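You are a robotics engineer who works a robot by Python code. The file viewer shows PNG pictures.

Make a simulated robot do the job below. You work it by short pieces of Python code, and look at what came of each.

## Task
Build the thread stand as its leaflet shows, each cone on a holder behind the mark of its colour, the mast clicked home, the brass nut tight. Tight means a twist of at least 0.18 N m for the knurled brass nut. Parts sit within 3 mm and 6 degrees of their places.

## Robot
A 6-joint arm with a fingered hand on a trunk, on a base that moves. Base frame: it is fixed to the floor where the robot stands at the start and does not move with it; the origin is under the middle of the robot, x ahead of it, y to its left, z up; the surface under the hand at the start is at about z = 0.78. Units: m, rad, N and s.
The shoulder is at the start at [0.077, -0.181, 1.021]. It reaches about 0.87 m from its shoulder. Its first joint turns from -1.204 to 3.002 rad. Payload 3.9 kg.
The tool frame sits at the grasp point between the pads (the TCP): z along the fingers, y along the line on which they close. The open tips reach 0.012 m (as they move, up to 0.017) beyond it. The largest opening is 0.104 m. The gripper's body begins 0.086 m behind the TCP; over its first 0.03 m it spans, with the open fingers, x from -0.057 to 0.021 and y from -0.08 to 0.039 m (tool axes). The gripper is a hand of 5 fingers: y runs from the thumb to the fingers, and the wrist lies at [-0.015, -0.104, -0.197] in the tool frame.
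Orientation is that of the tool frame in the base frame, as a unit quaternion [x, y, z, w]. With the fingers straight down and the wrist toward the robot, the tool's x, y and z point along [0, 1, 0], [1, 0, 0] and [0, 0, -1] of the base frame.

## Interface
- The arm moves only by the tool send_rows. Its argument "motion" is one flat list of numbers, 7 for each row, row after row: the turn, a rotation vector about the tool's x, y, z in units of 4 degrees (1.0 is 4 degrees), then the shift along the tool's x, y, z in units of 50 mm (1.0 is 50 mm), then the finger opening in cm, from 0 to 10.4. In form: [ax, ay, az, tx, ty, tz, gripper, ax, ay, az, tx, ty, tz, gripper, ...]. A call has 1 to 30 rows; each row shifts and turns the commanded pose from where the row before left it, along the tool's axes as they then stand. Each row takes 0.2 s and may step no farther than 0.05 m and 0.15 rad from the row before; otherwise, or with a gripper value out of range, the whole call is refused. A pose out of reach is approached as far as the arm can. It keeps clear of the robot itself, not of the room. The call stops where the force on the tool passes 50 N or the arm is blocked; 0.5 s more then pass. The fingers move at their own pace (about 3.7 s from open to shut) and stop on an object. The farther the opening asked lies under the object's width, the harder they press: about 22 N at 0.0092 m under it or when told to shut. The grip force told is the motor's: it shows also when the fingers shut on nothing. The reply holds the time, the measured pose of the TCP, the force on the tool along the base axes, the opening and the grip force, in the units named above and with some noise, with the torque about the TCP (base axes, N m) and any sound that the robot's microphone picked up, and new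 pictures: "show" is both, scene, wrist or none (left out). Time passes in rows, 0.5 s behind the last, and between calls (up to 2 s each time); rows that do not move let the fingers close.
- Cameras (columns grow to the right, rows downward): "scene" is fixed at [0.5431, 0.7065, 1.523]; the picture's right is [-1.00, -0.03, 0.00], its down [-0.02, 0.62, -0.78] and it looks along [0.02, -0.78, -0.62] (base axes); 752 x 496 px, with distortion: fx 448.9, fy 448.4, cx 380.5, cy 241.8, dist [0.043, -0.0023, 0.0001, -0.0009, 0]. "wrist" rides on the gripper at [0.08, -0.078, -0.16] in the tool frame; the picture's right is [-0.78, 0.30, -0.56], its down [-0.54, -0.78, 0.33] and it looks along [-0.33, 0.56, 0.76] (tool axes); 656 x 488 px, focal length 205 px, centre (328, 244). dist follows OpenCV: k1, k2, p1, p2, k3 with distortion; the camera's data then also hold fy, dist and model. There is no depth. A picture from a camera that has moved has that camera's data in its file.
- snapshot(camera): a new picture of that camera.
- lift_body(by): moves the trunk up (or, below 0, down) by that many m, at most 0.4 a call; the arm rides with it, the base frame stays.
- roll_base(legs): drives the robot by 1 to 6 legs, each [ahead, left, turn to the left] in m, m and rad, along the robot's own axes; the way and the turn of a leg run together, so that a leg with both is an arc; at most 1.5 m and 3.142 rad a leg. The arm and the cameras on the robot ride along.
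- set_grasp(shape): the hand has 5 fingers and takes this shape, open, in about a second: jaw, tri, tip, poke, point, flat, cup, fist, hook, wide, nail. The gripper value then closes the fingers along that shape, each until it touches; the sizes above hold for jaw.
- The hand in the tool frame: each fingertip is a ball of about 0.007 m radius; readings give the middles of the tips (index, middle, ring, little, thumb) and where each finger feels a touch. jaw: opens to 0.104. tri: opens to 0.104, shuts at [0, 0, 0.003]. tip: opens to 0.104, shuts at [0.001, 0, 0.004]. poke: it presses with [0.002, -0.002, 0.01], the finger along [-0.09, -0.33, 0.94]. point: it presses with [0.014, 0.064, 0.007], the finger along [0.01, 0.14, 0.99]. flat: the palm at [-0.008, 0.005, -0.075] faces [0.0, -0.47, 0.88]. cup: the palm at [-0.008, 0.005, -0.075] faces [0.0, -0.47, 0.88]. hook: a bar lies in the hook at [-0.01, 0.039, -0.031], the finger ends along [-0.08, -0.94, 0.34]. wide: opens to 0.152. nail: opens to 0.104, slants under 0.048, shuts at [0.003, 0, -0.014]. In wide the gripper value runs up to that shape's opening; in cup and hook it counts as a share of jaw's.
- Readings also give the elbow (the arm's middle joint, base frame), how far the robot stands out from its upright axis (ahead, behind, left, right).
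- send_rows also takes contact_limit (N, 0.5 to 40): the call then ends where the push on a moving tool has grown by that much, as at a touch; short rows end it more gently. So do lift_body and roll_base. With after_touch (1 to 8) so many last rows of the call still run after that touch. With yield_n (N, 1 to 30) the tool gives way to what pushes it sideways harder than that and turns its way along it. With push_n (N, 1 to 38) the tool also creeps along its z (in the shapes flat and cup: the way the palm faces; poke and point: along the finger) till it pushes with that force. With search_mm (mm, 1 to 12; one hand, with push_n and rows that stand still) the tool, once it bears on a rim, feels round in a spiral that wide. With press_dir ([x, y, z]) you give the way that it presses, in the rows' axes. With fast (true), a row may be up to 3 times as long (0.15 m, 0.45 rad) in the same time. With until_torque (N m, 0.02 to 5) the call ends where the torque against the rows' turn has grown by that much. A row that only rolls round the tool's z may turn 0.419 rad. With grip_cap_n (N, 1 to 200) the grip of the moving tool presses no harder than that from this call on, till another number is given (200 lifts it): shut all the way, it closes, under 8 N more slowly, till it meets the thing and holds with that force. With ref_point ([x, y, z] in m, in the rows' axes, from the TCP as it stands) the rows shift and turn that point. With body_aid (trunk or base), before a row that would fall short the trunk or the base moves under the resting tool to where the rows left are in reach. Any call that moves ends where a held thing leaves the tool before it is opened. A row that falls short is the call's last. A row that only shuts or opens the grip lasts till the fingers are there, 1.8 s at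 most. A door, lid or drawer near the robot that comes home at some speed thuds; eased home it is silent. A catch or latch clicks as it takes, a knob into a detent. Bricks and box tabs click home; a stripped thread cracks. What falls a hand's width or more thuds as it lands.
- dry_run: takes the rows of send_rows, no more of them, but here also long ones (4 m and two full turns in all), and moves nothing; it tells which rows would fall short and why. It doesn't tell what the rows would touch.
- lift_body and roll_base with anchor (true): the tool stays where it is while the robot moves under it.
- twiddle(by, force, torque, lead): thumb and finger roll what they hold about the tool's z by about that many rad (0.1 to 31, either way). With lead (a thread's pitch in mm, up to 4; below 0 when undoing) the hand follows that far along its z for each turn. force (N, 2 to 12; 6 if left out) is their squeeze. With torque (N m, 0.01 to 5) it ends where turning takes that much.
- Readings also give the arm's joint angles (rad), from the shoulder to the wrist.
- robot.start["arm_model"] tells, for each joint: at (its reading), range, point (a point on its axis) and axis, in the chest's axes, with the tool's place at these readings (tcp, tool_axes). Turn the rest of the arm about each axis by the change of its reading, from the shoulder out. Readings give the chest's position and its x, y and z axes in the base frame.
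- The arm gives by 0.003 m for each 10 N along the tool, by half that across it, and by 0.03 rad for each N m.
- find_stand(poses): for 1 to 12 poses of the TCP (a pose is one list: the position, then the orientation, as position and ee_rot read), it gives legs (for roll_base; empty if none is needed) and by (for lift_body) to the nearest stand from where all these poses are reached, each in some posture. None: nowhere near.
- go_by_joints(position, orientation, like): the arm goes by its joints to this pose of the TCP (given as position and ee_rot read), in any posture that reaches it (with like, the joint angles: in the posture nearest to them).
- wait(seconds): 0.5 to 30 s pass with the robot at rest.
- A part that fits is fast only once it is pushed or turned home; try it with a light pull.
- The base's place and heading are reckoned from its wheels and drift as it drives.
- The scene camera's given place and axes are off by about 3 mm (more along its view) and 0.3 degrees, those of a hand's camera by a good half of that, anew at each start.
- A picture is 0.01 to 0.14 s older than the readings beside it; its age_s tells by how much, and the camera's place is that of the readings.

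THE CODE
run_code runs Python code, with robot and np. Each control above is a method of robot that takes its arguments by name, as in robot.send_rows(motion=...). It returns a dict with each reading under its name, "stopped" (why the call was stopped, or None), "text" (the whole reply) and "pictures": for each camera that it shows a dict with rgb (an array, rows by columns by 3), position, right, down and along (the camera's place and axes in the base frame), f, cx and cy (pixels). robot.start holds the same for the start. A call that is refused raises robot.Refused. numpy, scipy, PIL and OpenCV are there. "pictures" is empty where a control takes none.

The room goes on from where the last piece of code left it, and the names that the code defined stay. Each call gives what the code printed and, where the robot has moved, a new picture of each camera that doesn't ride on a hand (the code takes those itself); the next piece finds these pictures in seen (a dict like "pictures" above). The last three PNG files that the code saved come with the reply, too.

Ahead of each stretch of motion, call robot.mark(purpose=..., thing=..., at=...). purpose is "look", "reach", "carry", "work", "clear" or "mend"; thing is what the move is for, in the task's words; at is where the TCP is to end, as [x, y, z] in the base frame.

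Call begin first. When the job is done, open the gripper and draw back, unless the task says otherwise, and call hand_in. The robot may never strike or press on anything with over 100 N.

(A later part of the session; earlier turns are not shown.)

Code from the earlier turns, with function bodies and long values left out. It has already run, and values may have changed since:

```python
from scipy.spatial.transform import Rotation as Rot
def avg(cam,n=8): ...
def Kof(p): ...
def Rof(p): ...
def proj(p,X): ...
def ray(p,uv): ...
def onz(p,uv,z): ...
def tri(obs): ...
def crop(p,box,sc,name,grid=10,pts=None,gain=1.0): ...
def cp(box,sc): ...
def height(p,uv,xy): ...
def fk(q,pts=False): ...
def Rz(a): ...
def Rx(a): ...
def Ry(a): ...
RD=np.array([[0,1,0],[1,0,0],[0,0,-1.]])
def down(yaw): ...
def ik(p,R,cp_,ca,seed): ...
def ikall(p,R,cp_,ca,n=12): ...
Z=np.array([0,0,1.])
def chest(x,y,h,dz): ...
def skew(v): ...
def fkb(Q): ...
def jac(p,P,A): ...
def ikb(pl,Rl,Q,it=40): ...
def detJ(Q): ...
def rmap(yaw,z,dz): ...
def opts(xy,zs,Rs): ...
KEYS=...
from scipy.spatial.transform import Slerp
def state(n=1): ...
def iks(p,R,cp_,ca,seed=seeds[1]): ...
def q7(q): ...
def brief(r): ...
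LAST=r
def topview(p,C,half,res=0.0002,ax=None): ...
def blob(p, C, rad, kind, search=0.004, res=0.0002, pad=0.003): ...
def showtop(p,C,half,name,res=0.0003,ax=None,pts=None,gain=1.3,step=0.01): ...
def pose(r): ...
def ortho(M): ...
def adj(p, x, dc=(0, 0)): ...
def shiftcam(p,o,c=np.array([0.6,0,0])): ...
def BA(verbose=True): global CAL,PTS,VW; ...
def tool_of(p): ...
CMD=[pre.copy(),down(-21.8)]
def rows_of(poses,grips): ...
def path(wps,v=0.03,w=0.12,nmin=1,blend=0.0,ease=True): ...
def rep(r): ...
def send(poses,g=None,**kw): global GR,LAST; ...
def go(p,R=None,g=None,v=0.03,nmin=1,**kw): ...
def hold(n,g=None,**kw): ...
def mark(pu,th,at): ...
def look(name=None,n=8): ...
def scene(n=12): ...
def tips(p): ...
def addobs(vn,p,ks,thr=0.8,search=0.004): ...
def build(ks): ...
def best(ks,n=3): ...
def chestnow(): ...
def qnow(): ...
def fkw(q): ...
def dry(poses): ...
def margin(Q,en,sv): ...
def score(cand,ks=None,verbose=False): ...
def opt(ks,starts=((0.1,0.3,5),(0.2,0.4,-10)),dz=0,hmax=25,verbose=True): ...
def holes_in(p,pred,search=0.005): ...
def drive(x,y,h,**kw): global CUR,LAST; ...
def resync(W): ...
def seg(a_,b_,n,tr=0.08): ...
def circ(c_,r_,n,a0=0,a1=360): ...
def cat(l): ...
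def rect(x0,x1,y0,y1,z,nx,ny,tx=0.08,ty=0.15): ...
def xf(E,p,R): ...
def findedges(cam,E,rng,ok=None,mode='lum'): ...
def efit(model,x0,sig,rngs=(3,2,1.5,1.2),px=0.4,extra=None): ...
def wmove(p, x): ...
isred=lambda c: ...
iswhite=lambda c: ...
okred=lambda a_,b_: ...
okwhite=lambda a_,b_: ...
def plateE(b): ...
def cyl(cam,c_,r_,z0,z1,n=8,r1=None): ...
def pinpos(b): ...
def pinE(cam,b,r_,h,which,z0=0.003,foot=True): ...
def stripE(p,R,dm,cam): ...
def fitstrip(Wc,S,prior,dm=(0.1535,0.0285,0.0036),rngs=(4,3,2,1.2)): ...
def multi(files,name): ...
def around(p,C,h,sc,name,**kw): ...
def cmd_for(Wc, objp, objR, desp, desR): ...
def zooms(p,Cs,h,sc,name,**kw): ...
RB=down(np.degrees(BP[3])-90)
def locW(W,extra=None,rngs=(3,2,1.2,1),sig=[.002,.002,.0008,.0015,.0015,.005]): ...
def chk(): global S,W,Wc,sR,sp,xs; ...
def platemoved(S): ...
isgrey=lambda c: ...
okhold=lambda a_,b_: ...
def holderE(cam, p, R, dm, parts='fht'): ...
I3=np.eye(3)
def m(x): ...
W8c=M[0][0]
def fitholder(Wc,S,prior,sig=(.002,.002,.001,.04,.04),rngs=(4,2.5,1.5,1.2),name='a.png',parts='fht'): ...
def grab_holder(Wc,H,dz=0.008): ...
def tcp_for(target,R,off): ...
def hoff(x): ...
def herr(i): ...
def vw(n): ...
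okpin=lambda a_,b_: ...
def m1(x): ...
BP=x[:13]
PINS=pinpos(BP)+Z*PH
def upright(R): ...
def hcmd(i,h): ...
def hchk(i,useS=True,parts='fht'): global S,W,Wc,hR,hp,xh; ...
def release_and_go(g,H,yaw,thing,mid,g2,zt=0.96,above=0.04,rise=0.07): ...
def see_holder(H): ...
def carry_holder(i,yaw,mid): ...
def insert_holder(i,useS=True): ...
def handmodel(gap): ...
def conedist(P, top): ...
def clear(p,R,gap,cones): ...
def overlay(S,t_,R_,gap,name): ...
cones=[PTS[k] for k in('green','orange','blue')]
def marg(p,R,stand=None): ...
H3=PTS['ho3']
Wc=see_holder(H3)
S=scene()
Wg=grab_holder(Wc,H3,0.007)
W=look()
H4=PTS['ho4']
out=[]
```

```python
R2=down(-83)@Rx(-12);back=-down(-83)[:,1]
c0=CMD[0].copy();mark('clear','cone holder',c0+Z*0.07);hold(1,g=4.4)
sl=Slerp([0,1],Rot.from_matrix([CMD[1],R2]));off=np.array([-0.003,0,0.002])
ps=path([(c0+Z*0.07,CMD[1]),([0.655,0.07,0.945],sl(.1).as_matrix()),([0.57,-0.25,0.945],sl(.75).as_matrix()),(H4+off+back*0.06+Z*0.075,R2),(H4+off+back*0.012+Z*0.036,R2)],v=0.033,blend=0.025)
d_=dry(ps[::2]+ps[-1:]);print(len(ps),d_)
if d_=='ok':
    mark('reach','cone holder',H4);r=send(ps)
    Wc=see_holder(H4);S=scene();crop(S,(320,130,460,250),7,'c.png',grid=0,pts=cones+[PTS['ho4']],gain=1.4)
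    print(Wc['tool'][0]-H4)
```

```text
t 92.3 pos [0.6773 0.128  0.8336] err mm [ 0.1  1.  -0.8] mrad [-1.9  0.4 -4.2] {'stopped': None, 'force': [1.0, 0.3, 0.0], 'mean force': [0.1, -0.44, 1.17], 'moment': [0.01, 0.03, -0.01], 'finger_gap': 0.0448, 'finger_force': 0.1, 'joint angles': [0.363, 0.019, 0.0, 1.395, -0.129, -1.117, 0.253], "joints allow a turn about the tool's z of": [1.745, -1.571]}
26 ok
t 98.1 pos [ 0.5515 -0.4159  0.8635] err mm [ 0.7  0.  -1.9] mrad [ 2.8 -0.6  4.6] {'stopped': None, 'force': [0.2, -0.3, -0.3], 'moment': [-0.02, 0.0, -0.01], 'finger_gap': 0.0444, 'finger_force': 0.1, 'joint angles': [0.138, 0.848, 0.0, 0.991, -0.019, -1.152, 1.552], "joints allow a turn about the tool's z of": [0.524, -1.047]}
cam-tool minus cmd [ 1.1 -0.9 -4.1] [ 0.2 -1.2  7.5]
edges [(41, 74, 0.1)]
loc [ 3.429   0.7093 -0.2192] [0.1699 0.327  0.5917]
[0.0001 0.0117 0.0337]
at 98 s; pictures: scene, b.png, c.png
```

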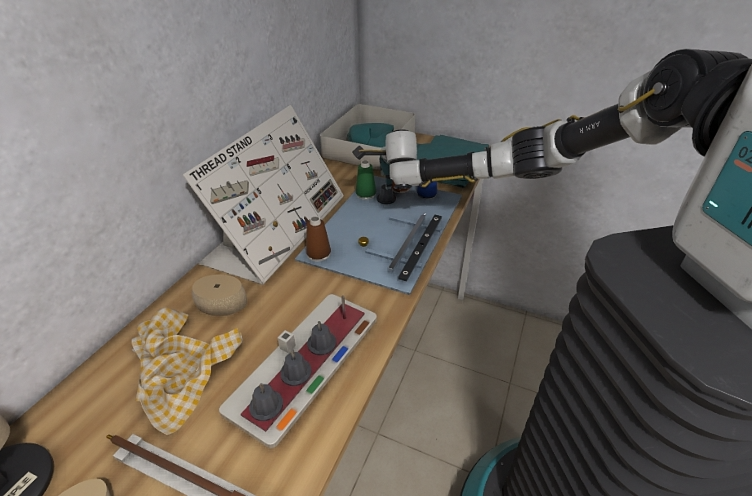

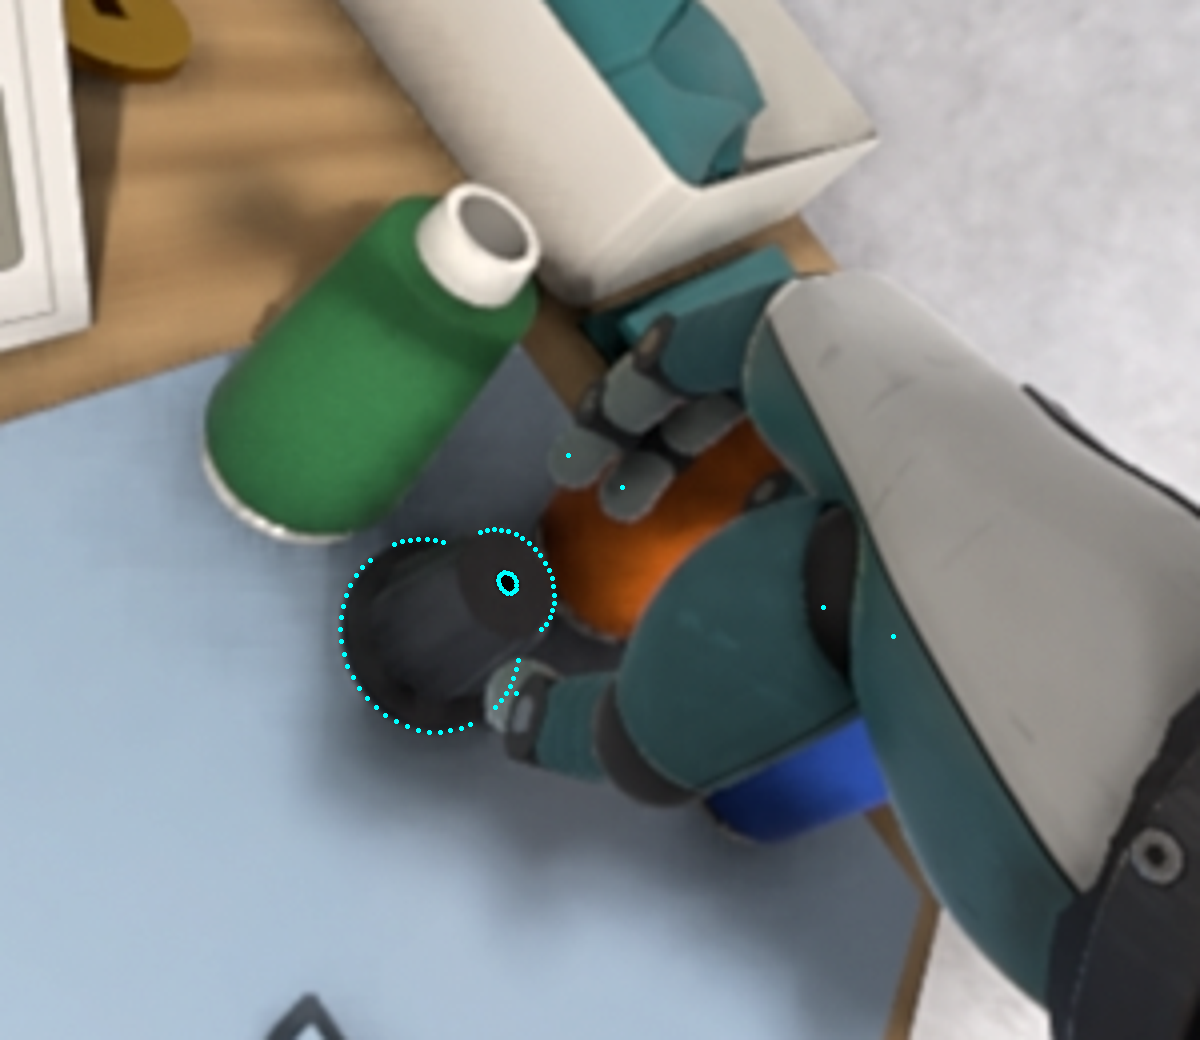

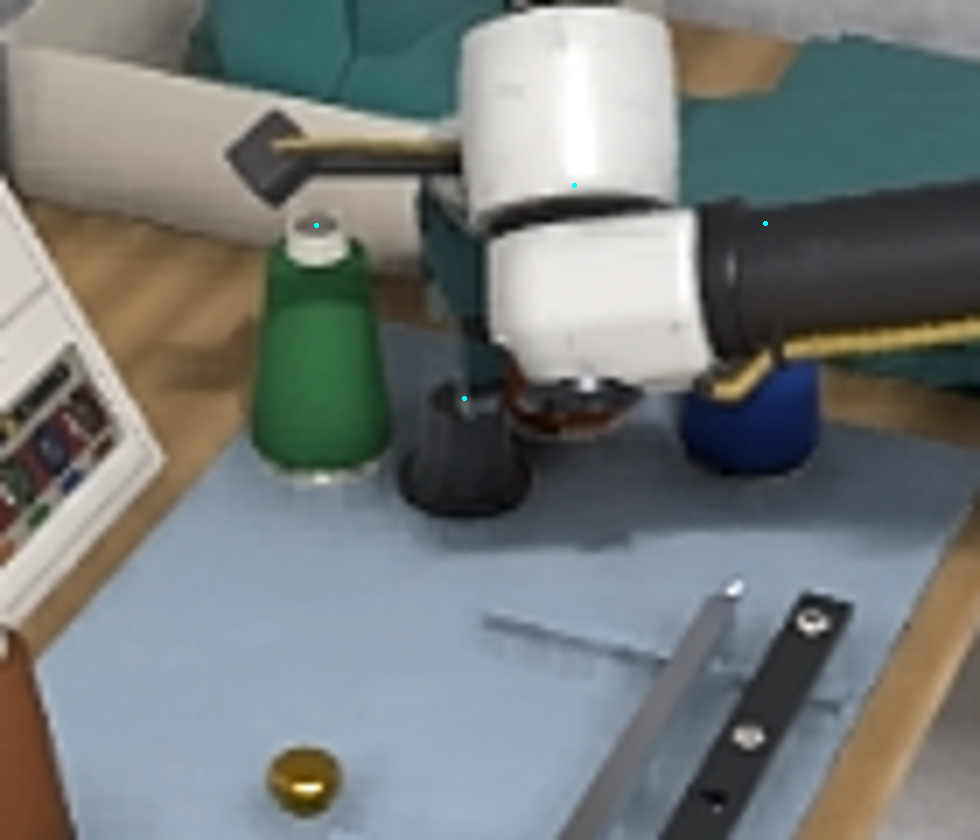

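```python
Wg=grab_holder(Wc,H4+back*0.0012+np.array([0.0005,0,0]),0.009)
xh,hp,hR=fitholder(Wg,None,[-0.0005,0.003,-0.008,0.21,0],name='b.png');print(hR[:,2])
```

```text
t 99.8 pos [ 0.5493 -0.4271  0.8194] err mm [-1.3 -1.3 -3.1] mrad [ 2.8 -0.6  4.6] {'stopped': None, 'force': [-0.6, -0.6, -0.6], 'moment': [0.0, -0.03, 0.02], 'finger_gap': 0.0444, 'finger_force': 0.0, 'joint angles': [0.269, 0.766, 0.0, 0.712, -0.145, -0.963, 1.55], "joints allow a turn about the tool's z of": [0.175, -1.047]}
t 101.2 pos [ 0.5504 -0.4269  0.8188] err mm [-0.2 -1.1 -3.7] mrad [ 2.8 -0.6  4.6] {'stopped': None, 'force': [-1.0, 0.4, 0.5], 'mean force': [-0.15, -0.14, -0.02], 'moment': [0.03, -0.01, 0.0], 'finger_gap': 0.0306, 'finger_force': 7.1, 'touch': [[0.0093, 0.0181, 0.0032], [-0.0056, 0.0163, 0.0029], None, None, [-0.0006, -0.0195, 0.0052]], 'joint angles': [0.271, 0.766, 0.0, 0.71, -0.145, -0.963, 1.55], "joints allow a turn about the tool's z of": [0.175, -1.047]}
[[0.0093, 0.0231, 0.0036], [-0.0085, 0.0197, 0.0029], [-0.0248, -0.0065, -0.0615], [-0.036, -0.0083, -0.0669], [0.0007, -0.025, 0.0028]]
cam-tool minus cmd [ 0.1 -0.8 -2.2] [ 0.2 -2.6  4.7]
edges [(40, 74, 0.1)]
holder in tool [  1.261    2.6569  -8.8874 194.9207  -1.0539] [0.3658 0.361  0.5356 9.3474 9.6849]
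[-0.0034  0.0143  0.9999]
at 101 s; pictures: scene, b.png
```

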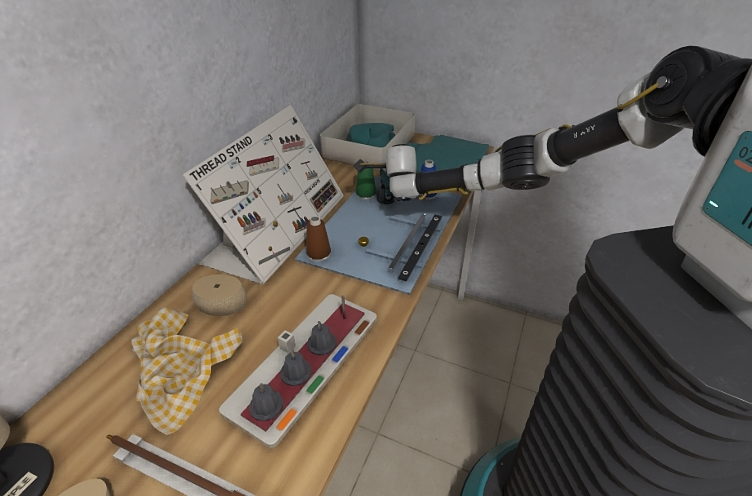

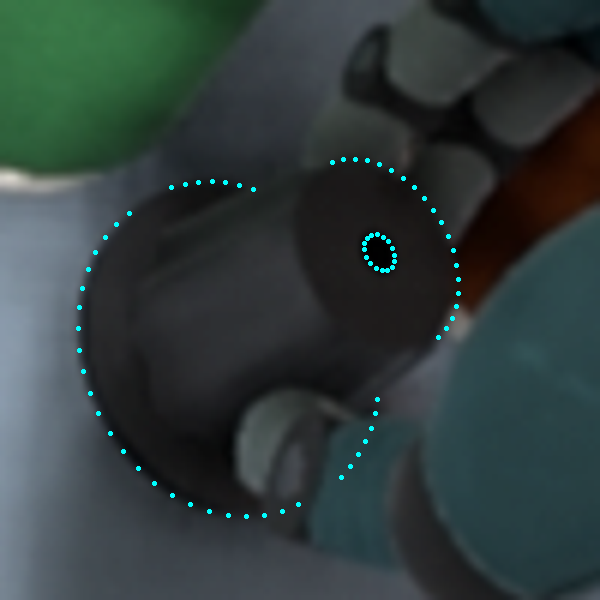

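```python
R2=down(-10)@Rx(-11.5);DRIFT=np.array([0,0.0005,-0.0015]);tp=tcp_for(PINS[0]+Z*0.008,R2,hoff(xh))-DRIFT
print(marg(tp,R2),marg(tp-Z*0.07,R2))
mark('carry','cone holder',tp-Z*0.072);c0=CMD[0];sl=Slerp([0,1],Rot.from_matrix([CMD[1],R2]))
ps=path([(c0+Z*0.025+back*0.004,CMD[1]),(c0+Z*0.08+back*0.06,CMD[1]),([0.57,-0.25,0.945],sl(.25).as_matrix()),(np.r_[tp[:2]-[0.005,0.03],0.95],R2),(np.r_[tp[:2],0.935],R2),(tp,R2)],v=0.033,blend=0.02);d_=dry(ps[::2]+ps[-1:]);print(len(ps),d_)
if d_=='ok': send(ps);er=hchk(0)
```

```text
0.43 0.36
23 ok
t 107.0 pos [0.6361 0.0568 0.9029] err mm [-0.1 -1.6 -0.6] mrad [1.8 0.1 1.1] {'stopped': None, 'force': [0.3, -0.9, -1.6], 'moment': [0.02, -0.04, 0.01], 'finger_gap': 0.0321, 'finger_force': 7.1, 'touch': [[0.0084, 0.0183, 0.0042], [-0.0052, 0.0176, 0.0039], None, None, [-0.0018, -0.0198, 0.0039]], 'joint angles': [0.133, 0.124, 0.0, 1.812, -0.222, -1.157, 0.445], "joints allow a turn about the tool's z of": [1.92, -2.269]}
cam-tool minus cmd [ 1.9  0.3 -2.3] [ 1.9 -2.7  1.5]
edges [(195, 210, 0.1)]
loc [-2.5695  0.5427 -0.5314  1.1112 -0.0884  5.1442] [0.1468 0.1674 0.231  1.1357 1.3907 0.6157]
edges [(51, 74, 0.2), (46, 54, 0.1)]
holder in tool [  1.2357   2.7894  -8.3182 193.3757 -34.8589] [0.2437 0.2188 0.3302 6.5317 6.3514]
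bottom-pin [-0.5608 -0.9779  6.1898] top-pin [-0.7354  0.3784 48.1757] axis [-0.0042  0.0323  0.9995]
at 107 s; pictures: scene, a.png
```

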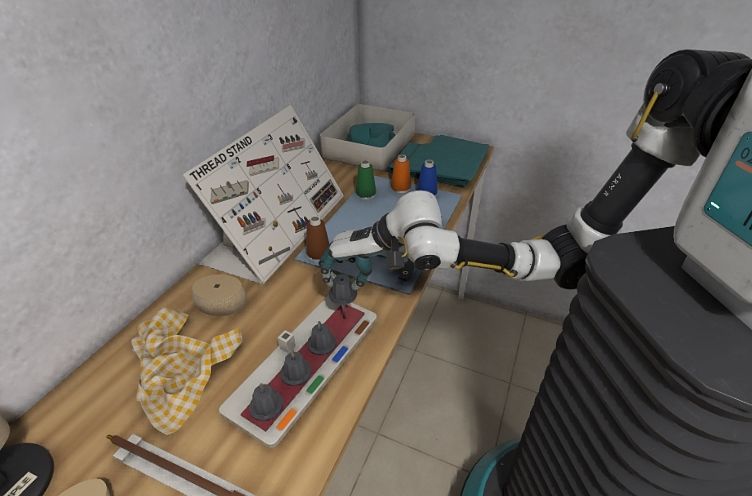

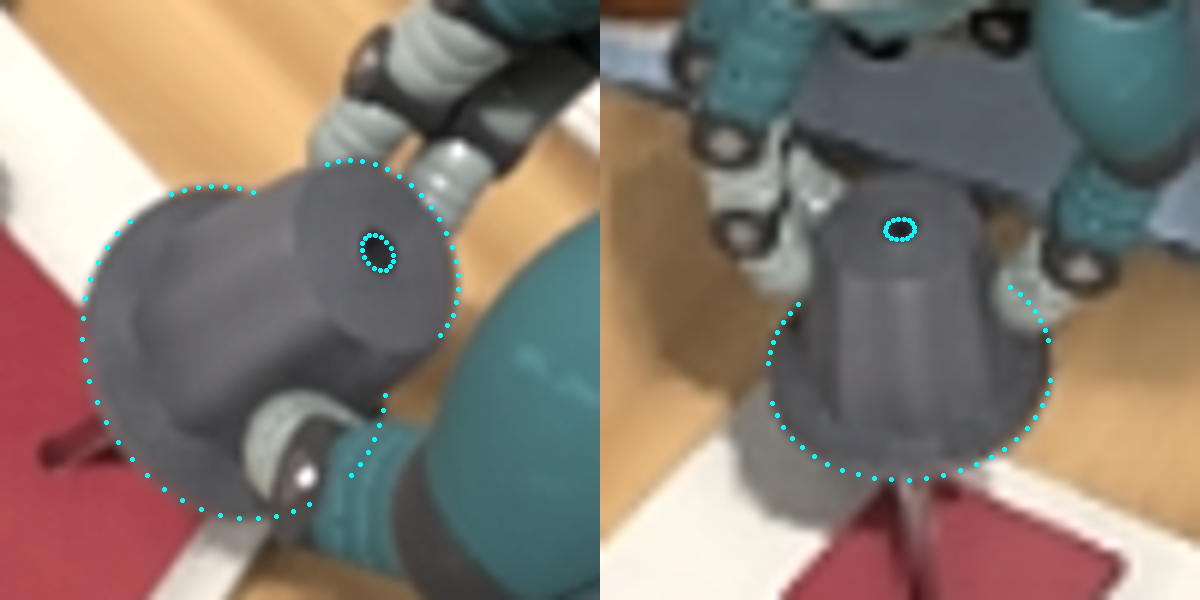

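```python
r=insert_holder(0)
W=look();crop(W,(200,180,420,380),4,'b.png',grid=0,gain=1.3);crop(scene(),(210,270,390,455),5,'c.png',grid=0)
yw=np.arange(-130,80,15);free=[down(y) for y in yw];print(yw)
for k in('brown','green','orange','blue'): KEYS[k]=opts(PTS[k][:2],(0.87,0.96),free)
for i in range(4): KEYS['pin%d'%(i+1)]=opts(PINS[i][:2],(0.887,0.985),free)
ks=['brown','green','orange','blue','pin1','pin2','pin3','pin4']
score((0.0698,0.2529,12.83,0),ks,True)
c_=opt(ks,starts=((0.07,0.2,12),(0.13,0.23,5)))
```

```text
t 107.8 pos [0.6379 0.0579 0.896 ] err mm [ 1.  -0.4 -2.8] mrad [-0.7 -5.1  1.3] {'stopped': None, 'force': [0.5, -0.2, -0.7], 'moment': [-0.02, -0.02, 0.03], 'finger_gap': 0.031, 'finger_force': 7.2, 'touch': [[0.0091, 0.0179, 0.0042], [-0.005, 0.0172, 0.0044], None, None, [-0.0009, -0.0201, 0.005]], 'joint angles': [0.127, 0.14, 0.0, 1.803, -0.185, -1.143, 0.466], "joints allow a turn about the tool's z of": [1.92, -2.443]}
cam-tool minus cmd [ 0.4  1.5 -3.1] [ 1.9 -2.7  1.4]
edges [(187, 210, 0.1)]
loc [-0.4987 -0.771  -0.1417  1.7977  0.1916  5.6682] [0.142  0.1544 0.2329 1.1186 1.3889 0.5945]
edges [(51, 74, 0.19), (45, 54, 0.1)]
holder in tool [  1.3799   2.5262  -8.0213 183.6409 -31.5567] [0.2377 0.2136 0.3192 6.3386 6.1206]
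bottom-pin [0.8304 0.1705 0.7045] top-pin [ 0.418   0.0754 42.7106] axis [-0.0098 -0.0023  0.9999]
t 111.9 pos [0.6365 0.058  0.8323] err mm [ 0.5 -0.1 -0.8] mrad [-0.7 -5.1  1.3] {'stopped': None, 'force': [-0.6, -2.6, 1.1], 'moment': [-0.01, 0.01, -0.02], 'finger_gap': 0.0309, 'finger_force': 9.8, 'touch': [[0.0084, 0.017, 0.0044], [-0.0051, 0.0178, 0.0034], None, None, [-0.0003, -0.0186, 0.0049]], 'joint angles': [0.089, 0.119, 0.0, 1.628, -0.234, -0.934, 0.518], "joints allow a turn about the tool's z of": [2.618, -3.316]}
cam-tool minus cmd [ 2.9  1.6 -1. ] [ 0.6 -5.   3.4]
[-130 -115 -100  -85  -70  -55  -40  -25  -10    5   20   35   50   65]
brown . . . 5 29 39 45 46 41 34 22 . . . [ 0.52  0.54  1.03  0.19 -1.02  0.46] [ 0.55  0.62  1.25  0.26 -1.27  0.47]
green . . . . . . . . . . . . . . [ 0.85  0.83  0.16  0.3  -0.66  0.41] [ 0.73  0.95  0.53  0.36 -0.95  0.51]
orange . . . 12 . . . . . . . . . . [ 0.4   0.95  0.54  0.29 -0.96  1.17] [ 0.05  1.21  0.98  0.61 -1.18  1.33]
blue 9 . . . . . . . . . . . . . [ 0.21  0.98  0.77  0.38 -1.52  1.92] [-0.14  1.3   1.14  0.82 -1.65  2.11]
pin1 . . . 2 12 21 28 33 36 39 43 45 42 33 [ 0.26  0.41  1.7   0.63 -1.33 -0.32] [ 0.36  0.49  1.87  0.7  -1.55 -0.18]
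pin2 . . . 9 19 17 17 21 30 43 42 40 36 29 [ 0.39  0.04  1.54 -0.05 -1.28  0.13] [ 0.51  0.04  1.7  -0.04 -1.56  0.12]
pin3 . . . . 15 11 9 11 16 25 38 48 43 36 [ 0.6   0.02  1.27  0.26 -1.26 -0.4 ] [ 0.69  0.02  1.44  0.25 -1.52 -0.33]
pin4 . . . . . . 7 6 10 17 28 40 30 0 [ 0.81 -0.09  0.89  0.16 -1.08 -0.37] [ 0.87 -0.1   1.11  0.14 -1.35 -0.32]
['brown', 'green', 'orange', 'blue', 'pin1', 'pin2', 'pin3', 'pin4'] [0.117 0.234 3.849 0.   ] 0.18
brown . . 2 30 43 51 56 58 54 47 38 25 . . [ 0.51  0.35  1.18  0.07 -1.11  0.41] [ 0.57  0.4   1.38  0.11 -1.36  0.4 ]
green . . . . 9 17 15 . . . . . . . [ 0.66  0.74  0.57  0.24 -0.83  0.57] [ 0.56  0.86  0.94  0.35 -1.12  0.62]
orange . . 22 23 15 . . . 8 . . . . . [ 0.27  0.88  0.91  0.24 -1.13  1.24] [ 0.15  1.08  1.19  0.45 -1.33  1.31]
blue 17 . . . . . . . . . . . . . [ 0.2   0.89  1.03  0.28 -1.65  1.94] [ 0.08  1.11  1.3   0.54 -1.83  2.03]
pin1 . . . . . . . . . 14 30 27 23 16 [ 0.25  0.04  1.8   0.21 -1.41 -0.25] [ 0.39  0.05  1.96  0.22 -1.7  -0.19]
pin2 . . . . . . . . . . 3 21 25 18 [ 0.48 -0.02  1.51  0.43 -1.51 -0.72] [ 0.58 -0.02  1.68  0.43 -1.75 -0.61]
pin3 . . . . . . . . . . . 1 16 30 [ 0.71 -0.12  1.14  0.44 -1.47 -0.97] [ 0.78 -0.14  1.33  0.44 -1.71 -0.84]
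pin4 . . . . . . . . . . . . 3 17 [ 0.95 -0.22  0.66  0.4  -1.23 -0.98] [ 0.96 -0.24  0.96  0.36 -1.5  -0.85]
at 112 s; pictures: scene, a.png, b.png, c.png
```

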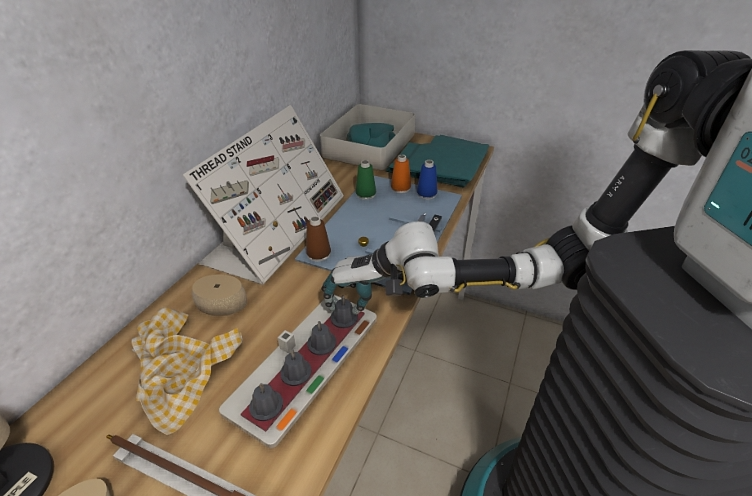

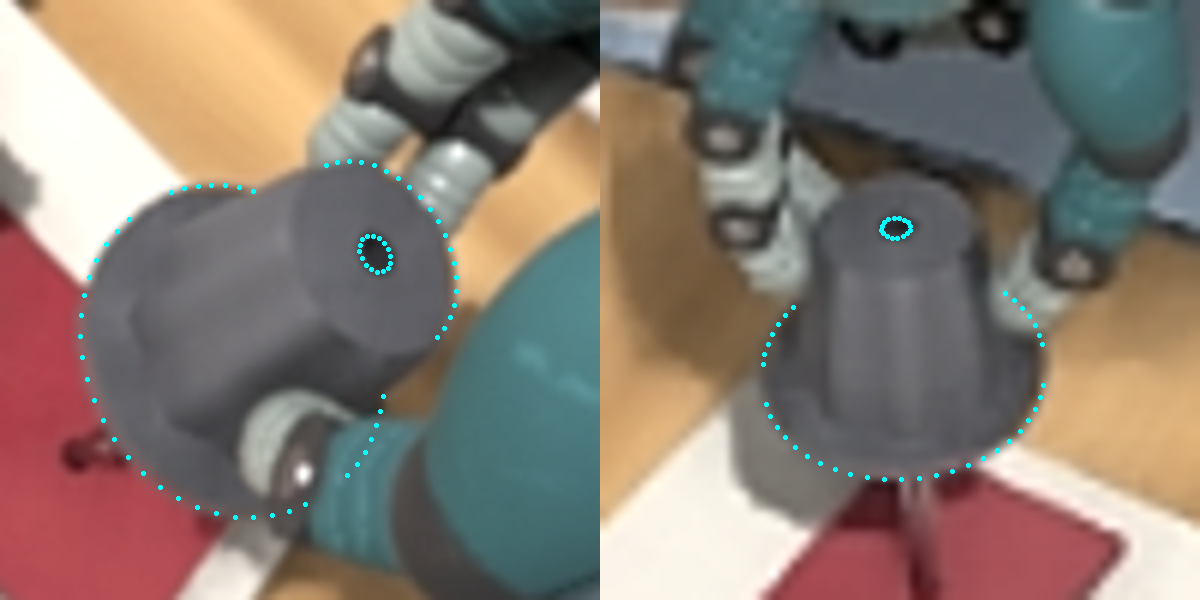

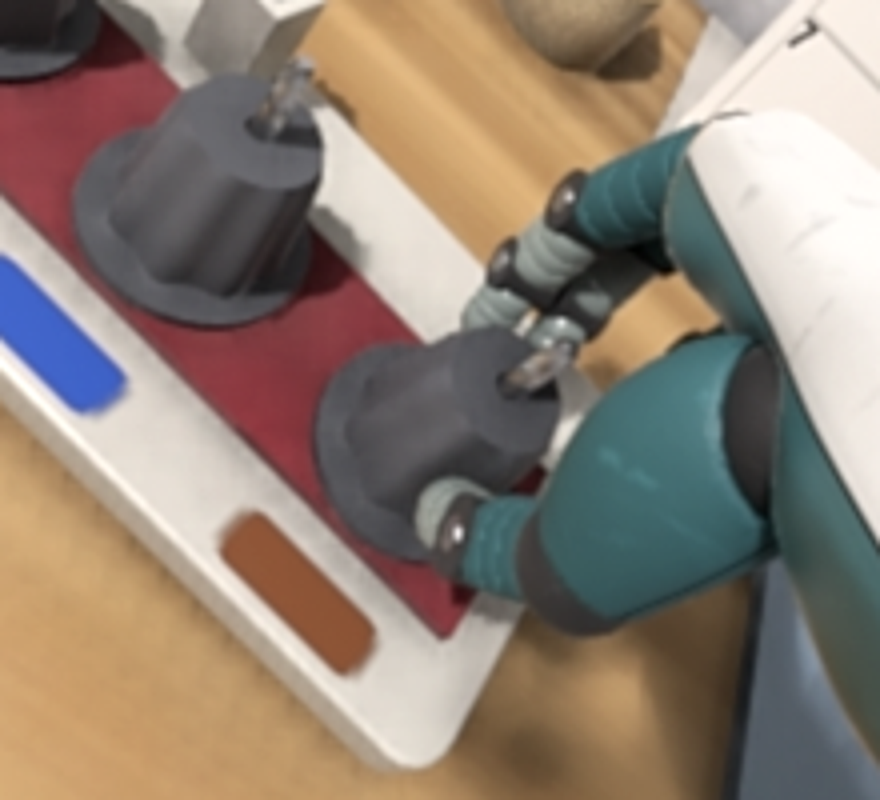

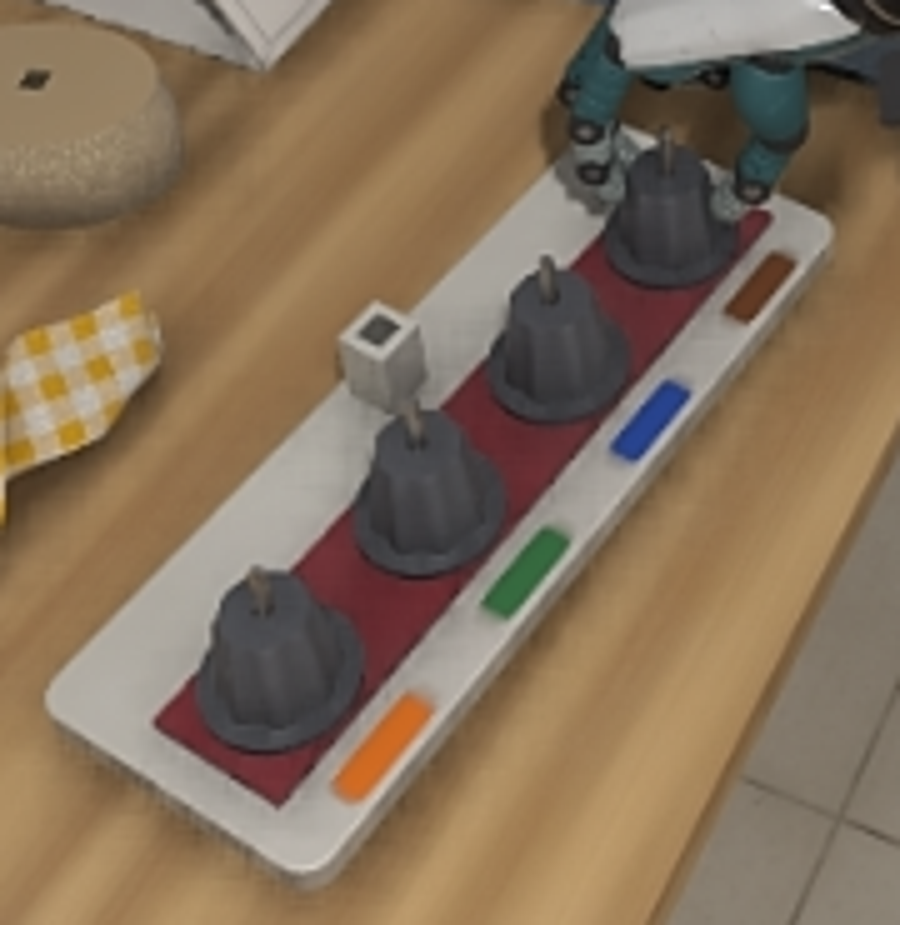

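```python
bu=RB[:,0];bn=RB[:,1];BY=np.degrees(BP[3])-90
SOCK=BP[:3]-BP[9]*bn+Z*BP[10];print(SOCK)
KEYS['mastpick']=opts((0.48,-0.243),(0.804,0.93),[down(-21.8)@Ry(5)])
KEYS['mastins']=opts(SOCK[:2],(0.95,1.02),[down(BY+90)@Ry(8-90)])
KEYS['top']=opts(SOCK[:2],(1.035,1.07),[down(BY)]);KEYS['topn']=opts(SOCK[:2],(1.05,1.08),free);KEYS['nut']=opts((0.61,-0.208),(0.8,0.9),free)
cA=opt(['green','orange','pin3','pin4'],starts=((0.1,0.2,12),))
cB=opt(['blue','brown','pin1','pin2'],starts=((0.0,0.15,10),(0.05,0.25,0)))
cC=opt(['mastpick','mastins'],starts=((0.0,0.2,10),(0.05,0.3,0)))
cD=opt(['bar','top','nut','topn'],starts=((0.0,0.3,0),(0.07,0.45,-10)))
cE=opt(['mastpick','mastins','bar','top','nut','topn'],starts=((0.0,0.3,0),(0.0,0.2,10)))
```

```text
[0.7445 0.1371 0.8276]
['green', 'orange', 'pin3', 'pin4'] [0.109 0.2   8.172 0.   ] 0.23
green . . . 21 29 29 25 22 14 . . . . . [ 0.46  0.77  0.81  0.13 -1.06  1.04] [ 0.41  0.9   1.09  0.26 -1.31  1.04]
orange 3 22 17 . . . . . . 3 . . . . [ 0.4   0.83  0.79  0.12 -1.45  1.69] [ 0.3   1.    1.09  0.3  -1.69  1.7 ]
pin3 . . . . . . . . . . . 3 19 32 [ 0.7  -0.11  1.15  0.43 -1.44 -0.91] [ 0.77 -0.12  1.34  0.42 -1.68 -0.79]
pin4 . . . . . . . . . . . . 9 22 [ 0.96 -0.19  0.64  0.39 -1.18 -0.93] [ 0.97 -0.21  0.94  0.35 -1.46 -0.8 ]
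['blue', 'brown', 'pin1', 'pin2'] [ 0.065  0.217 -1.374  0.   ] 0.33
blue 19 25 32 27 18 . . . . 13 3 . . . [ 0.31  0.73  1.09  0.05 -1.42  1.48] [ 0.3   0.87  1.32  0.18 -1.64  1.46]
brown . . . . . 13 27 32 30 20 . . . . [ 0.84  0.17  0.68 -0.1  -0.9   0.36] [ 0.85  0.19  0.97 -0.06 -1.19  0.32]
pin1 . . . . . . . . . 1 16 32 27 19 [ 0.51 -0.05  1.44  0.32 -1.41 -0.59] [ 0.61 -0.06  1.61  0.31 -1.66 -0.5 ]
pin2 . . . . . . . . . . . 11 26 32 [ 0.82 -0.11  0.94  0.5  -1.44 -1.08] [ 0.87 -0.12  1.16  0.49 -1.68 -0.94]
['mastpick', 'mastins'] [ 0.101  0.412 -5.574  0.   ] 0.27
mastpick 27 [ 0.26  0.81  0.98  1.02 -0.78 -0.22] [ 0.04  1.11  1.38  1.12 -0.87  0.14]
mastins 27 [ 0.3  -0.01  1.5   0.61 -0.41 -2.09] [ 0.33 -0.03  1.66  0.42 -0.57 -1.89]
['bar', 'top', 'nut', 'topn'] [ 0.022  0.282 -0.392  0.   ] 0.27
bar 27 [-0.01  0.59  1.53  0.33 -0.92  0.45] [-0.08  0.97  1.91  0.56 -1.16  0.72]
top 27 [ 1.15 -0.23  0.57 -0.52 -1.23  0.74] [ 1.19 -0.23  0.61 -0.5  -1.3   0.71]
nut . . . . . 18 27 27 18 . . . . . [ 0.69  0.37  0.64  0.18 -0.73  0.18] [ 0.62  0.44  1.07  0.22 -1.09  0.25]
topn . . . . . . 18 28 34 36 30 15 . . [ 1.11 -0.14  0.79 -0.07 -1.26  0.01] [ 1.15 -0.14  0.81 -0.06 -1.31  0.01]
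['mastpick', 'mastins', 'bar', 'top', 'nut', 'topn'] [0.023 0.316 0.973 0.   ] 0.15
mastpick 29 [ 0.11  0.76  1.23  0.72 -0.78  0.22] [-0.05  1.08  1.58  0.86 -0.9   0.52]
mastins 14 [ 0.48 -0.12  1.18  0.26 -0.21 -1.85] [ 0.49 -0.14  1.36  0.1  -0.4  -1.71]
bar 14 [-0.04  0.69  1.47  0.44 -0.84  0.45] [-0.26  1.22  1.85  0.68 -0.93  0.87]
top 34 [ 1.1  -0.15  0.69 -0.46 -1.27  0.67] [ 1.15 -0.15  0.72 -0.45 -1.34  0.64]
nut . . . . . . 14 12 . . . . . . [ 0.79  0.4   0.42 -0.03 -0.66  0.53] [ 0.65  0.47  0.97  0.07 -1.08  0.52]
topn . . . . . . 27 37 41 40 33 19 . . [ 1.08 -0.1   0.84 -0.21 -1.29  0.26] [ 1.12 -0.1   0.86 -0.21 -1.35  0.25]
at 112 s; pictures: none, as the robot has not moved
```

```python
for tx in(0,-6,-10):
    print(tx,[(y_,marg(PTS['orange']-Z*0.024,down(y_)@Rx(tx)),marg(PTS['orange']+Z*0.04,down(y_)@Rx(tx))) for y_ in(-100,-92,-85,-78,-70)],[(y_,marg(np.r_[PINS[3][:2],0.887],down(y_)@Rx(tx)),marg(np.r_[PINS[3][:2],0.98],down(y_)@Rx(tx))) for y_ in(5,15,25)])
cA=opt(['green','blue','pin3','pin2'],starts=((0.08,0.17,10),))
r=release_and_go(4.6,PTS['brown'],-25,('cone holder','brown cone'),[((0.65,0.0),0.3)],5.8,zt=0.965,above=0.03,rise=0.08)
W=look();S=scene()
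crop(W,(200,180,420,400),5,'b.png',gain=1.3,pts=np.r_[circ(PTS['brown'],0.0128,24)[0],circ(PTS['brown']-Z*0.011,0.021,24)[0],circ(PTS['brown']-Z*0.105,0.031,30)[0]])
```

```text
0 [(-100, -0.44, 0.13), (-92, -0.32, 0.16), (-85, 0.11, 0.17), (-78, 0.15, 0.16), (-70, 0.17, 0.14)] [(5, 0.21, 0.19), (15, 0.27, 0.26), (25, 0.34, 0.34)]
-6 [(-100, -0.35, 0.17), (-92, 0.14, 0.2), (-85, 0.19, 0.19), (-78, 0.22, 0.17), (-70, 0.23, 0.11)] [(5, 0.15, 0.13), (15, 0.22, 0.21), (25, 0.31, 0.31)]
-10 [(-100, 0.01, 0.2), (-92, 0.18, 0.22), (-85, 0.23, 0.21), (-78, 0.26, 0.17), (-70, 0.26, 0.08)] [(5, 0.1, 0.09), (15, 0.18, 0.18), (25, 0.29, 0.29)]
['green', 'blue', 'pin3', 'pin2'] [0.073 0.205 8.781 0.   ] 0.16
green . . . . 0 15 15 . . . . . . . [ 0.67  0.75  0.53  0.21 -0.83  0.64] [ 0.55  0.88  0.92  0.33 -1.13  0.7 ]
blue 15 . . . . . . . . . . . . . [ 0.17  0.91  1.05  0.33 -1.7   2.03] [ 0.01  1.16  1.33  0.64 -1.85  2.15]
pin3 . . . . . . . . . . 7 21 35 36 [ 0.84 -0.06  0.89  0.48 -1.34 -0.96] [ 0.89 -0.07  1.12  0.46 -1.59 -0.83]
pin2 . . . 1 . . . . . 6 20 36 34 27 [ 0.51 -0.03  1.43  0.24 -1.34 -0.43] [ 0.61 -0.04  1.6   0.23 -1.6  -0.37]
t 113.3 pos [0.6368 0.0593 0.8317] err mm [ 0.8  1.2 -1.4] mrad [-0.7 -5.1  1.3] {'stopped': None, 'force': [0.5, -0.4, -0.1], 'mean force': [-0.12, -0.8, 0.68], 'moment': [0.0, 0.04, 0.01], 'finger_gap': 0.0459, 'finger_force': 0.1, 'joint angles': [0.089, 0.119, 0.0, 1.627, -0.234, -0.932, 0.52], "joints allow a turn about the tool's z of": [2.618, -3.316]}
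13 ok
t 116.5 pos [ 0.7235 -0.1659  0.9231] err mm [ 0.1  0.7 -1.9] mrad [ 1.1 -1.7 -0.1] {'stopped': None, 'force': [0.0, -0.1, -0.2], 'moment': [0.01, 0.01, 0.01], 'finger_gap': 0.0568, 'finger_force': 0.1, 'joint angles': [0.511, 0.597, 0.0, 1.204, 0.23, -1.178, 0.49], "joints allow a turn about the tool's z of": [1.222, -1.047]}
cam-tool minus cmd [ 0.4  0.8 -3.5] [ 2.4 -4.2  0.9]
at 117 s; pictures: scene, b.png
```

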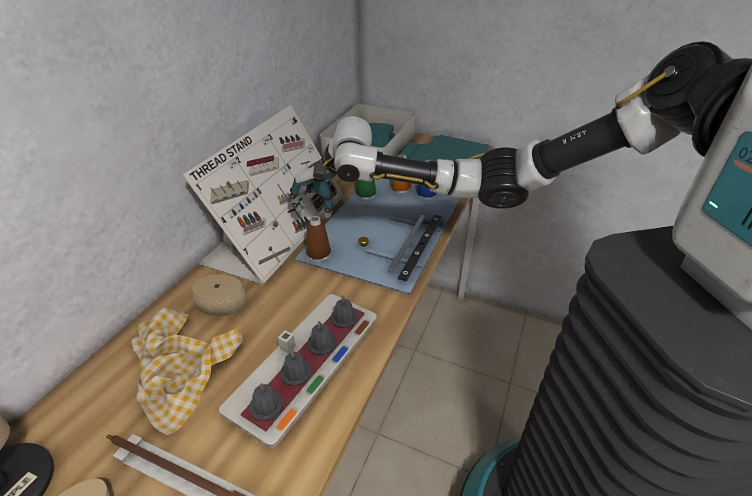

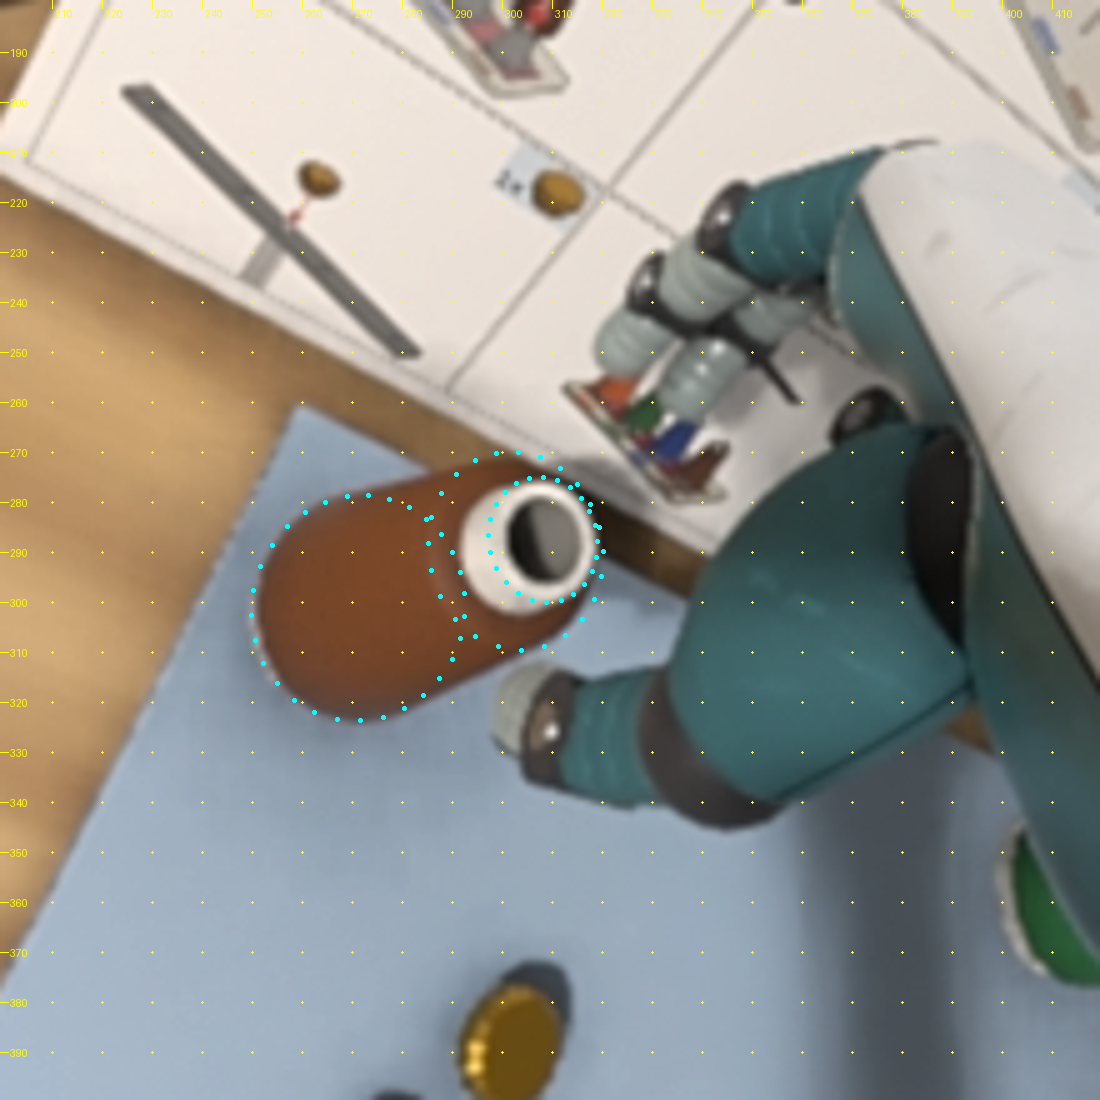

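```python
CD=np.array([0.0088,0.0128,0.0215,0.030,0.0305]);CH=0.1097
def coneE(cam,p,R,dm):
    c_=(cam['position']-p)@R;a_=np.degrees(np.arctan2(c_[1],c_[0]));rho=np.hypot(*c_[:2]);k=(dm[3]-dm[2])/0.075
    ph=np.degrees(np.arccos(np.clip((dm[2]-k*(c_[2]+0.02))/rho,-1,1)))
    l=[circ((0,0,0),dm[0],20),circ((0,0,0),dm[1],10,a_+100,a_+260),circ((0,0,-CH),dm[4],14,a_-60,a_+60)]
    for s in(1,-1):
        u=Rz(a_+s*ph)[:,0];l.append(seg(u*dm[2]-Z*0.02,u*dm[3]-Z*0.095,12,0))
    return xf(cat(l),p,R)
Cb=PTS['brown']
def m(x):
    W_=wmove(W,np.r_[x[5:8],0,0,0]);return [(W_,coneE(W_,Cb+x[8:11],I3,x[:5]),None,'rgb'),(S,coneE(S,Cb+x[8:11],I3,x[:5]),None),(W8c,coneE(W8c,Cb+x[8:11],I3,x[:5]),None,'rgb')]
x,sd=efit(m,np.r_[CD,np.zeros(6)],[.001]*5+[.002,.002,.001]+[.001,.001,.0003],(2,1.5,1,1));print(x*1000);CD=x[:5];Wc=m(x)[0][0];Cb=Cb+x[8:11]
def fitcone(Wc,S,prior,sig=(.002,.002,.0015,.04,.04),rngs=(2,2,1.5,1.2),name='a.png'):
    t_,R_=Wc['tool']
    def ps(x): return t_+R_@x[:3],R_@Rot.from_rotvec([x[3],x[4],0]).as_matrix()@RD
    def m(x):
        p,R=ps(x);return [(Wc,coneE(Wc,p,R,CD),None,'rgb')]+([(S,coneE(S,p,R,CD),None,'rgb')] if S else [])
    x,sd=efit(m,prior,sig,rngs);print('cone in tool',x*1000,sd*1000);p,R=ps(x);M=m(x)
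    around(Wc,p-Z*.04,60,5,'/tmp/t0.bmp',pts=M[0][1][0],gain=1.3,grid=0);fs=['/tmp/t0.bmp']
    if S: around(S,p-Z*.07,50,6,'/tmp/t1.bmp',pts=M[1][1][0],gain=1.3,grid=0);fs.append('/tmp/t1.bmp')
    multi(fs,name);return x,p,R
def grab_cone(Wc,H,dz=0.023):
    tp=CMD[0]+(H-Z*dz-Wc['tool'][0])-CMD[1]@np.array([0.0,0.0002,0.004])-Z*0.004
    r=send(path([(tp+Z*0.03,CMD[1]),(tp,CMD[1])],v=0.014))
    r=hold(2,g=3.0,grip_cap_n=14);print(r['fingertips'])
    return look()
Wg=grab_cone(Wc,Cb)
xc,cpos,cR=fitcone(Wg,None,[0,0,-0.023,0,0])
```

```text
edges [(66, 68, 0.1), (48, 68, 0.2), (63, 68, 0.19)]
[ 8.9681 11.9553 21.3507 30.574  28.8614  0.3695  0.6143  0.4833  0.2289  0.3816  0.1438]
t 118.7 pos [ 0.7215 -0.1677  0.8744] err mm [-1.2 -0.1 -0.7] mrad [ 1.1 -1.7 -0.1] {'stopped': None, 'force': [-0.2, 0.3, 0.0], 'moment': [-0.01, 0.03, 0.02], 'finger_gap': 0.0568, 'finger_force': 0.2, 'joint angles': [0.497, 0.555, 0.0, 1.079, 0.197, -1.038, 0.483], "joints allow a turn about the tool's z of": [1.047, -0.873]}
t 120.0 pos [ 0.7219 -0.1676  0.8745] err mm [-0.8 -0.  -0.6] mrad [ 1.1 -1.7 -0.1] {'stopped': None, 'force': [-0.3, -0.1, -0.7], 'mean force': [-0.24, -0.11, -0.05], 'moment': [-0.01, 0.0, 0.0], 'finger_gap': 0.0385, 'finger_force': 9.9, 'touch': [[0.0075, 0.0235, 0.0039], [-0.0076, 0.0211, 0.0042], None, None, [0.0005, -0.0206, 0.0023]], 'joint angles': [0.497, 0.553, 0.0, 1.077, 0.197, -1.038, 0.483], "joints allow a turn about the tool's z of": [1.047, -0.873]}
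[[0.0084, 0.0279, 0.0041], [-0.0091, 0.0264, 0.0026], [-0.0251, -0.0067, -0.0617], [-0.0364, -0.0067, -0.0676], [-0.0003, -0.0256, 0.0026]]
cam-tool minus cmd [-0.2  0.5 -3.3] [ 0.2 -3.7  2.1]
edges [(59, 68, 0.18)]
cone in tool [  0.7997   2.3832 -23.8989   6.5218  -8.8588] [0.3366 0.3604 0.5734 2.9431 2.9359]
at 120 s; pictures: scene, a.png
```

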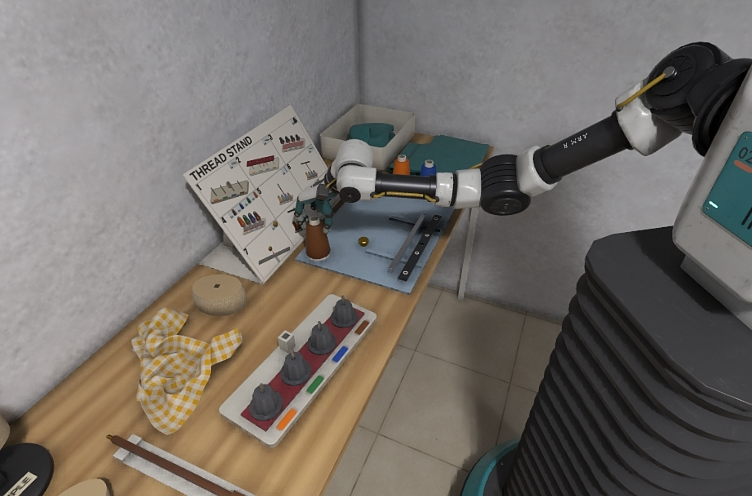

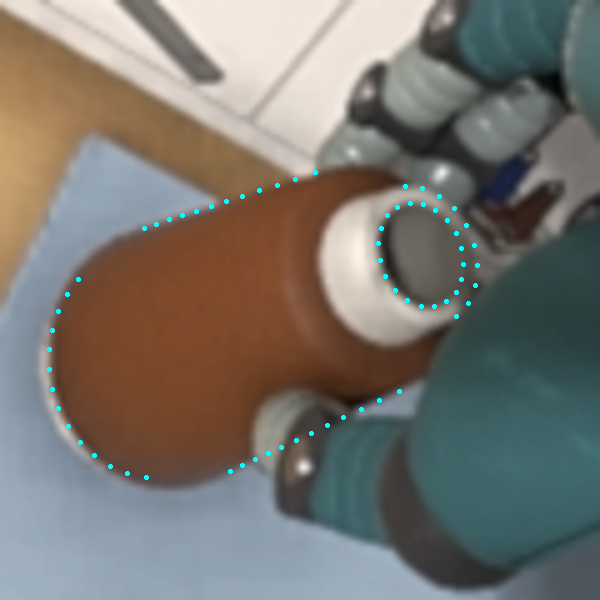

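```python
def coff(x): return x[:3]+Rot.from_rotvec([x[3],x[4],0]).as_matrix()@np.array([0,0,CH])
def cchk(i,useS=True):
    global W,S,Wc,xc,cpos,cR
    W=look();S=scene();Wc=locW(W,sig=[.003,.003,.0015,.002,.002,.006])
    xc,cpos,cR=fitcone(Wc,S if useS else None,xc,rngs=(4,3,2,1.2));b_=cpos-cR[:,2]*CH
    print('bottom-pin',(b_-PINS[i])*1000,'top-pin',(cpos-PINS[i])*1000,'axis',cR[:,2]);return b_-PINS[i]
def carry_cone(i,R2,wps):
    tp=tcp_for(PINS[i]+Z*0.008,R2,coff(xc))-DRIFT
    mark('carry',CNAME,tp-Z*0.068);sl=Slerp([0,1],Rot.from_matrix([CMD[1],R2]))
    ps=path([(np.array(m_),sl(f_).as_matrix()) for m_,f_ in wps]+[(tp+Z*0.035,R2),(tp,R2)],v=0.033,blend=0.025);d_=dry(ps[::2]+ps[-1:]);print(len(ps),d_)
    if d_=='ok': send(ps);return cchk(i)
CNAME='brown cone';c0=CMD[0]
er=carry_cone(0,down(-15),[(c0+Z*0.04,0),((0.69,-0.08,0.99),0.4)])
```

```text
14 ok
t 123.5 pos [0.6354 0.0605 0.9568] err mm [-0.5  0.5  0.3] mrad [-0.8  4.4 -3.6] {'stopped': None, 'force': [0.2, -0.1, -0.7], 'moment': [-0.02, 0.0, 0.0], 'finger_gap': 0.0374, 'finger_force': 13.5, 'touch': [[0.0079, 0.0235, 0.0042], [-0.0066, 0.0217, 0.0039], None, None, [0.0011, -0.0209, 0.0032]], 'joint angles': [0.339, 0.131, 0.0, 1.826, -0.166, -1.58, 0.438], "joints allow a turn about the tool's z of": [1.396, -2.094]}
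cam-tool minus cmd [ 1.3  2.1 -1. ] [ 0.5  3.1 -1. ]
edges [(183, 210, 0.1)]
loc [-1.9428 -0.4543 -0.4482  1.7252  0.3746  2.4825] [0.2603 0.252  0.3059 1.3272 1.6191 0.5931]
edges [(62, 68, 0.11), (57, 68, 0.12)]
cone in tool [  1.0834   1.9072 -23.9959  19.6122  10.6607] [0.2259 0.2135 0.3184 2.2003 2.2251]
bottom-pin [-2.1729  4.1421  8.1339] top-pin [ -0.0186   2.2175 117.7958] axis [ 0.0196 -0.0175  0.9997]
at 123 s; pictures: scene, a.png
```

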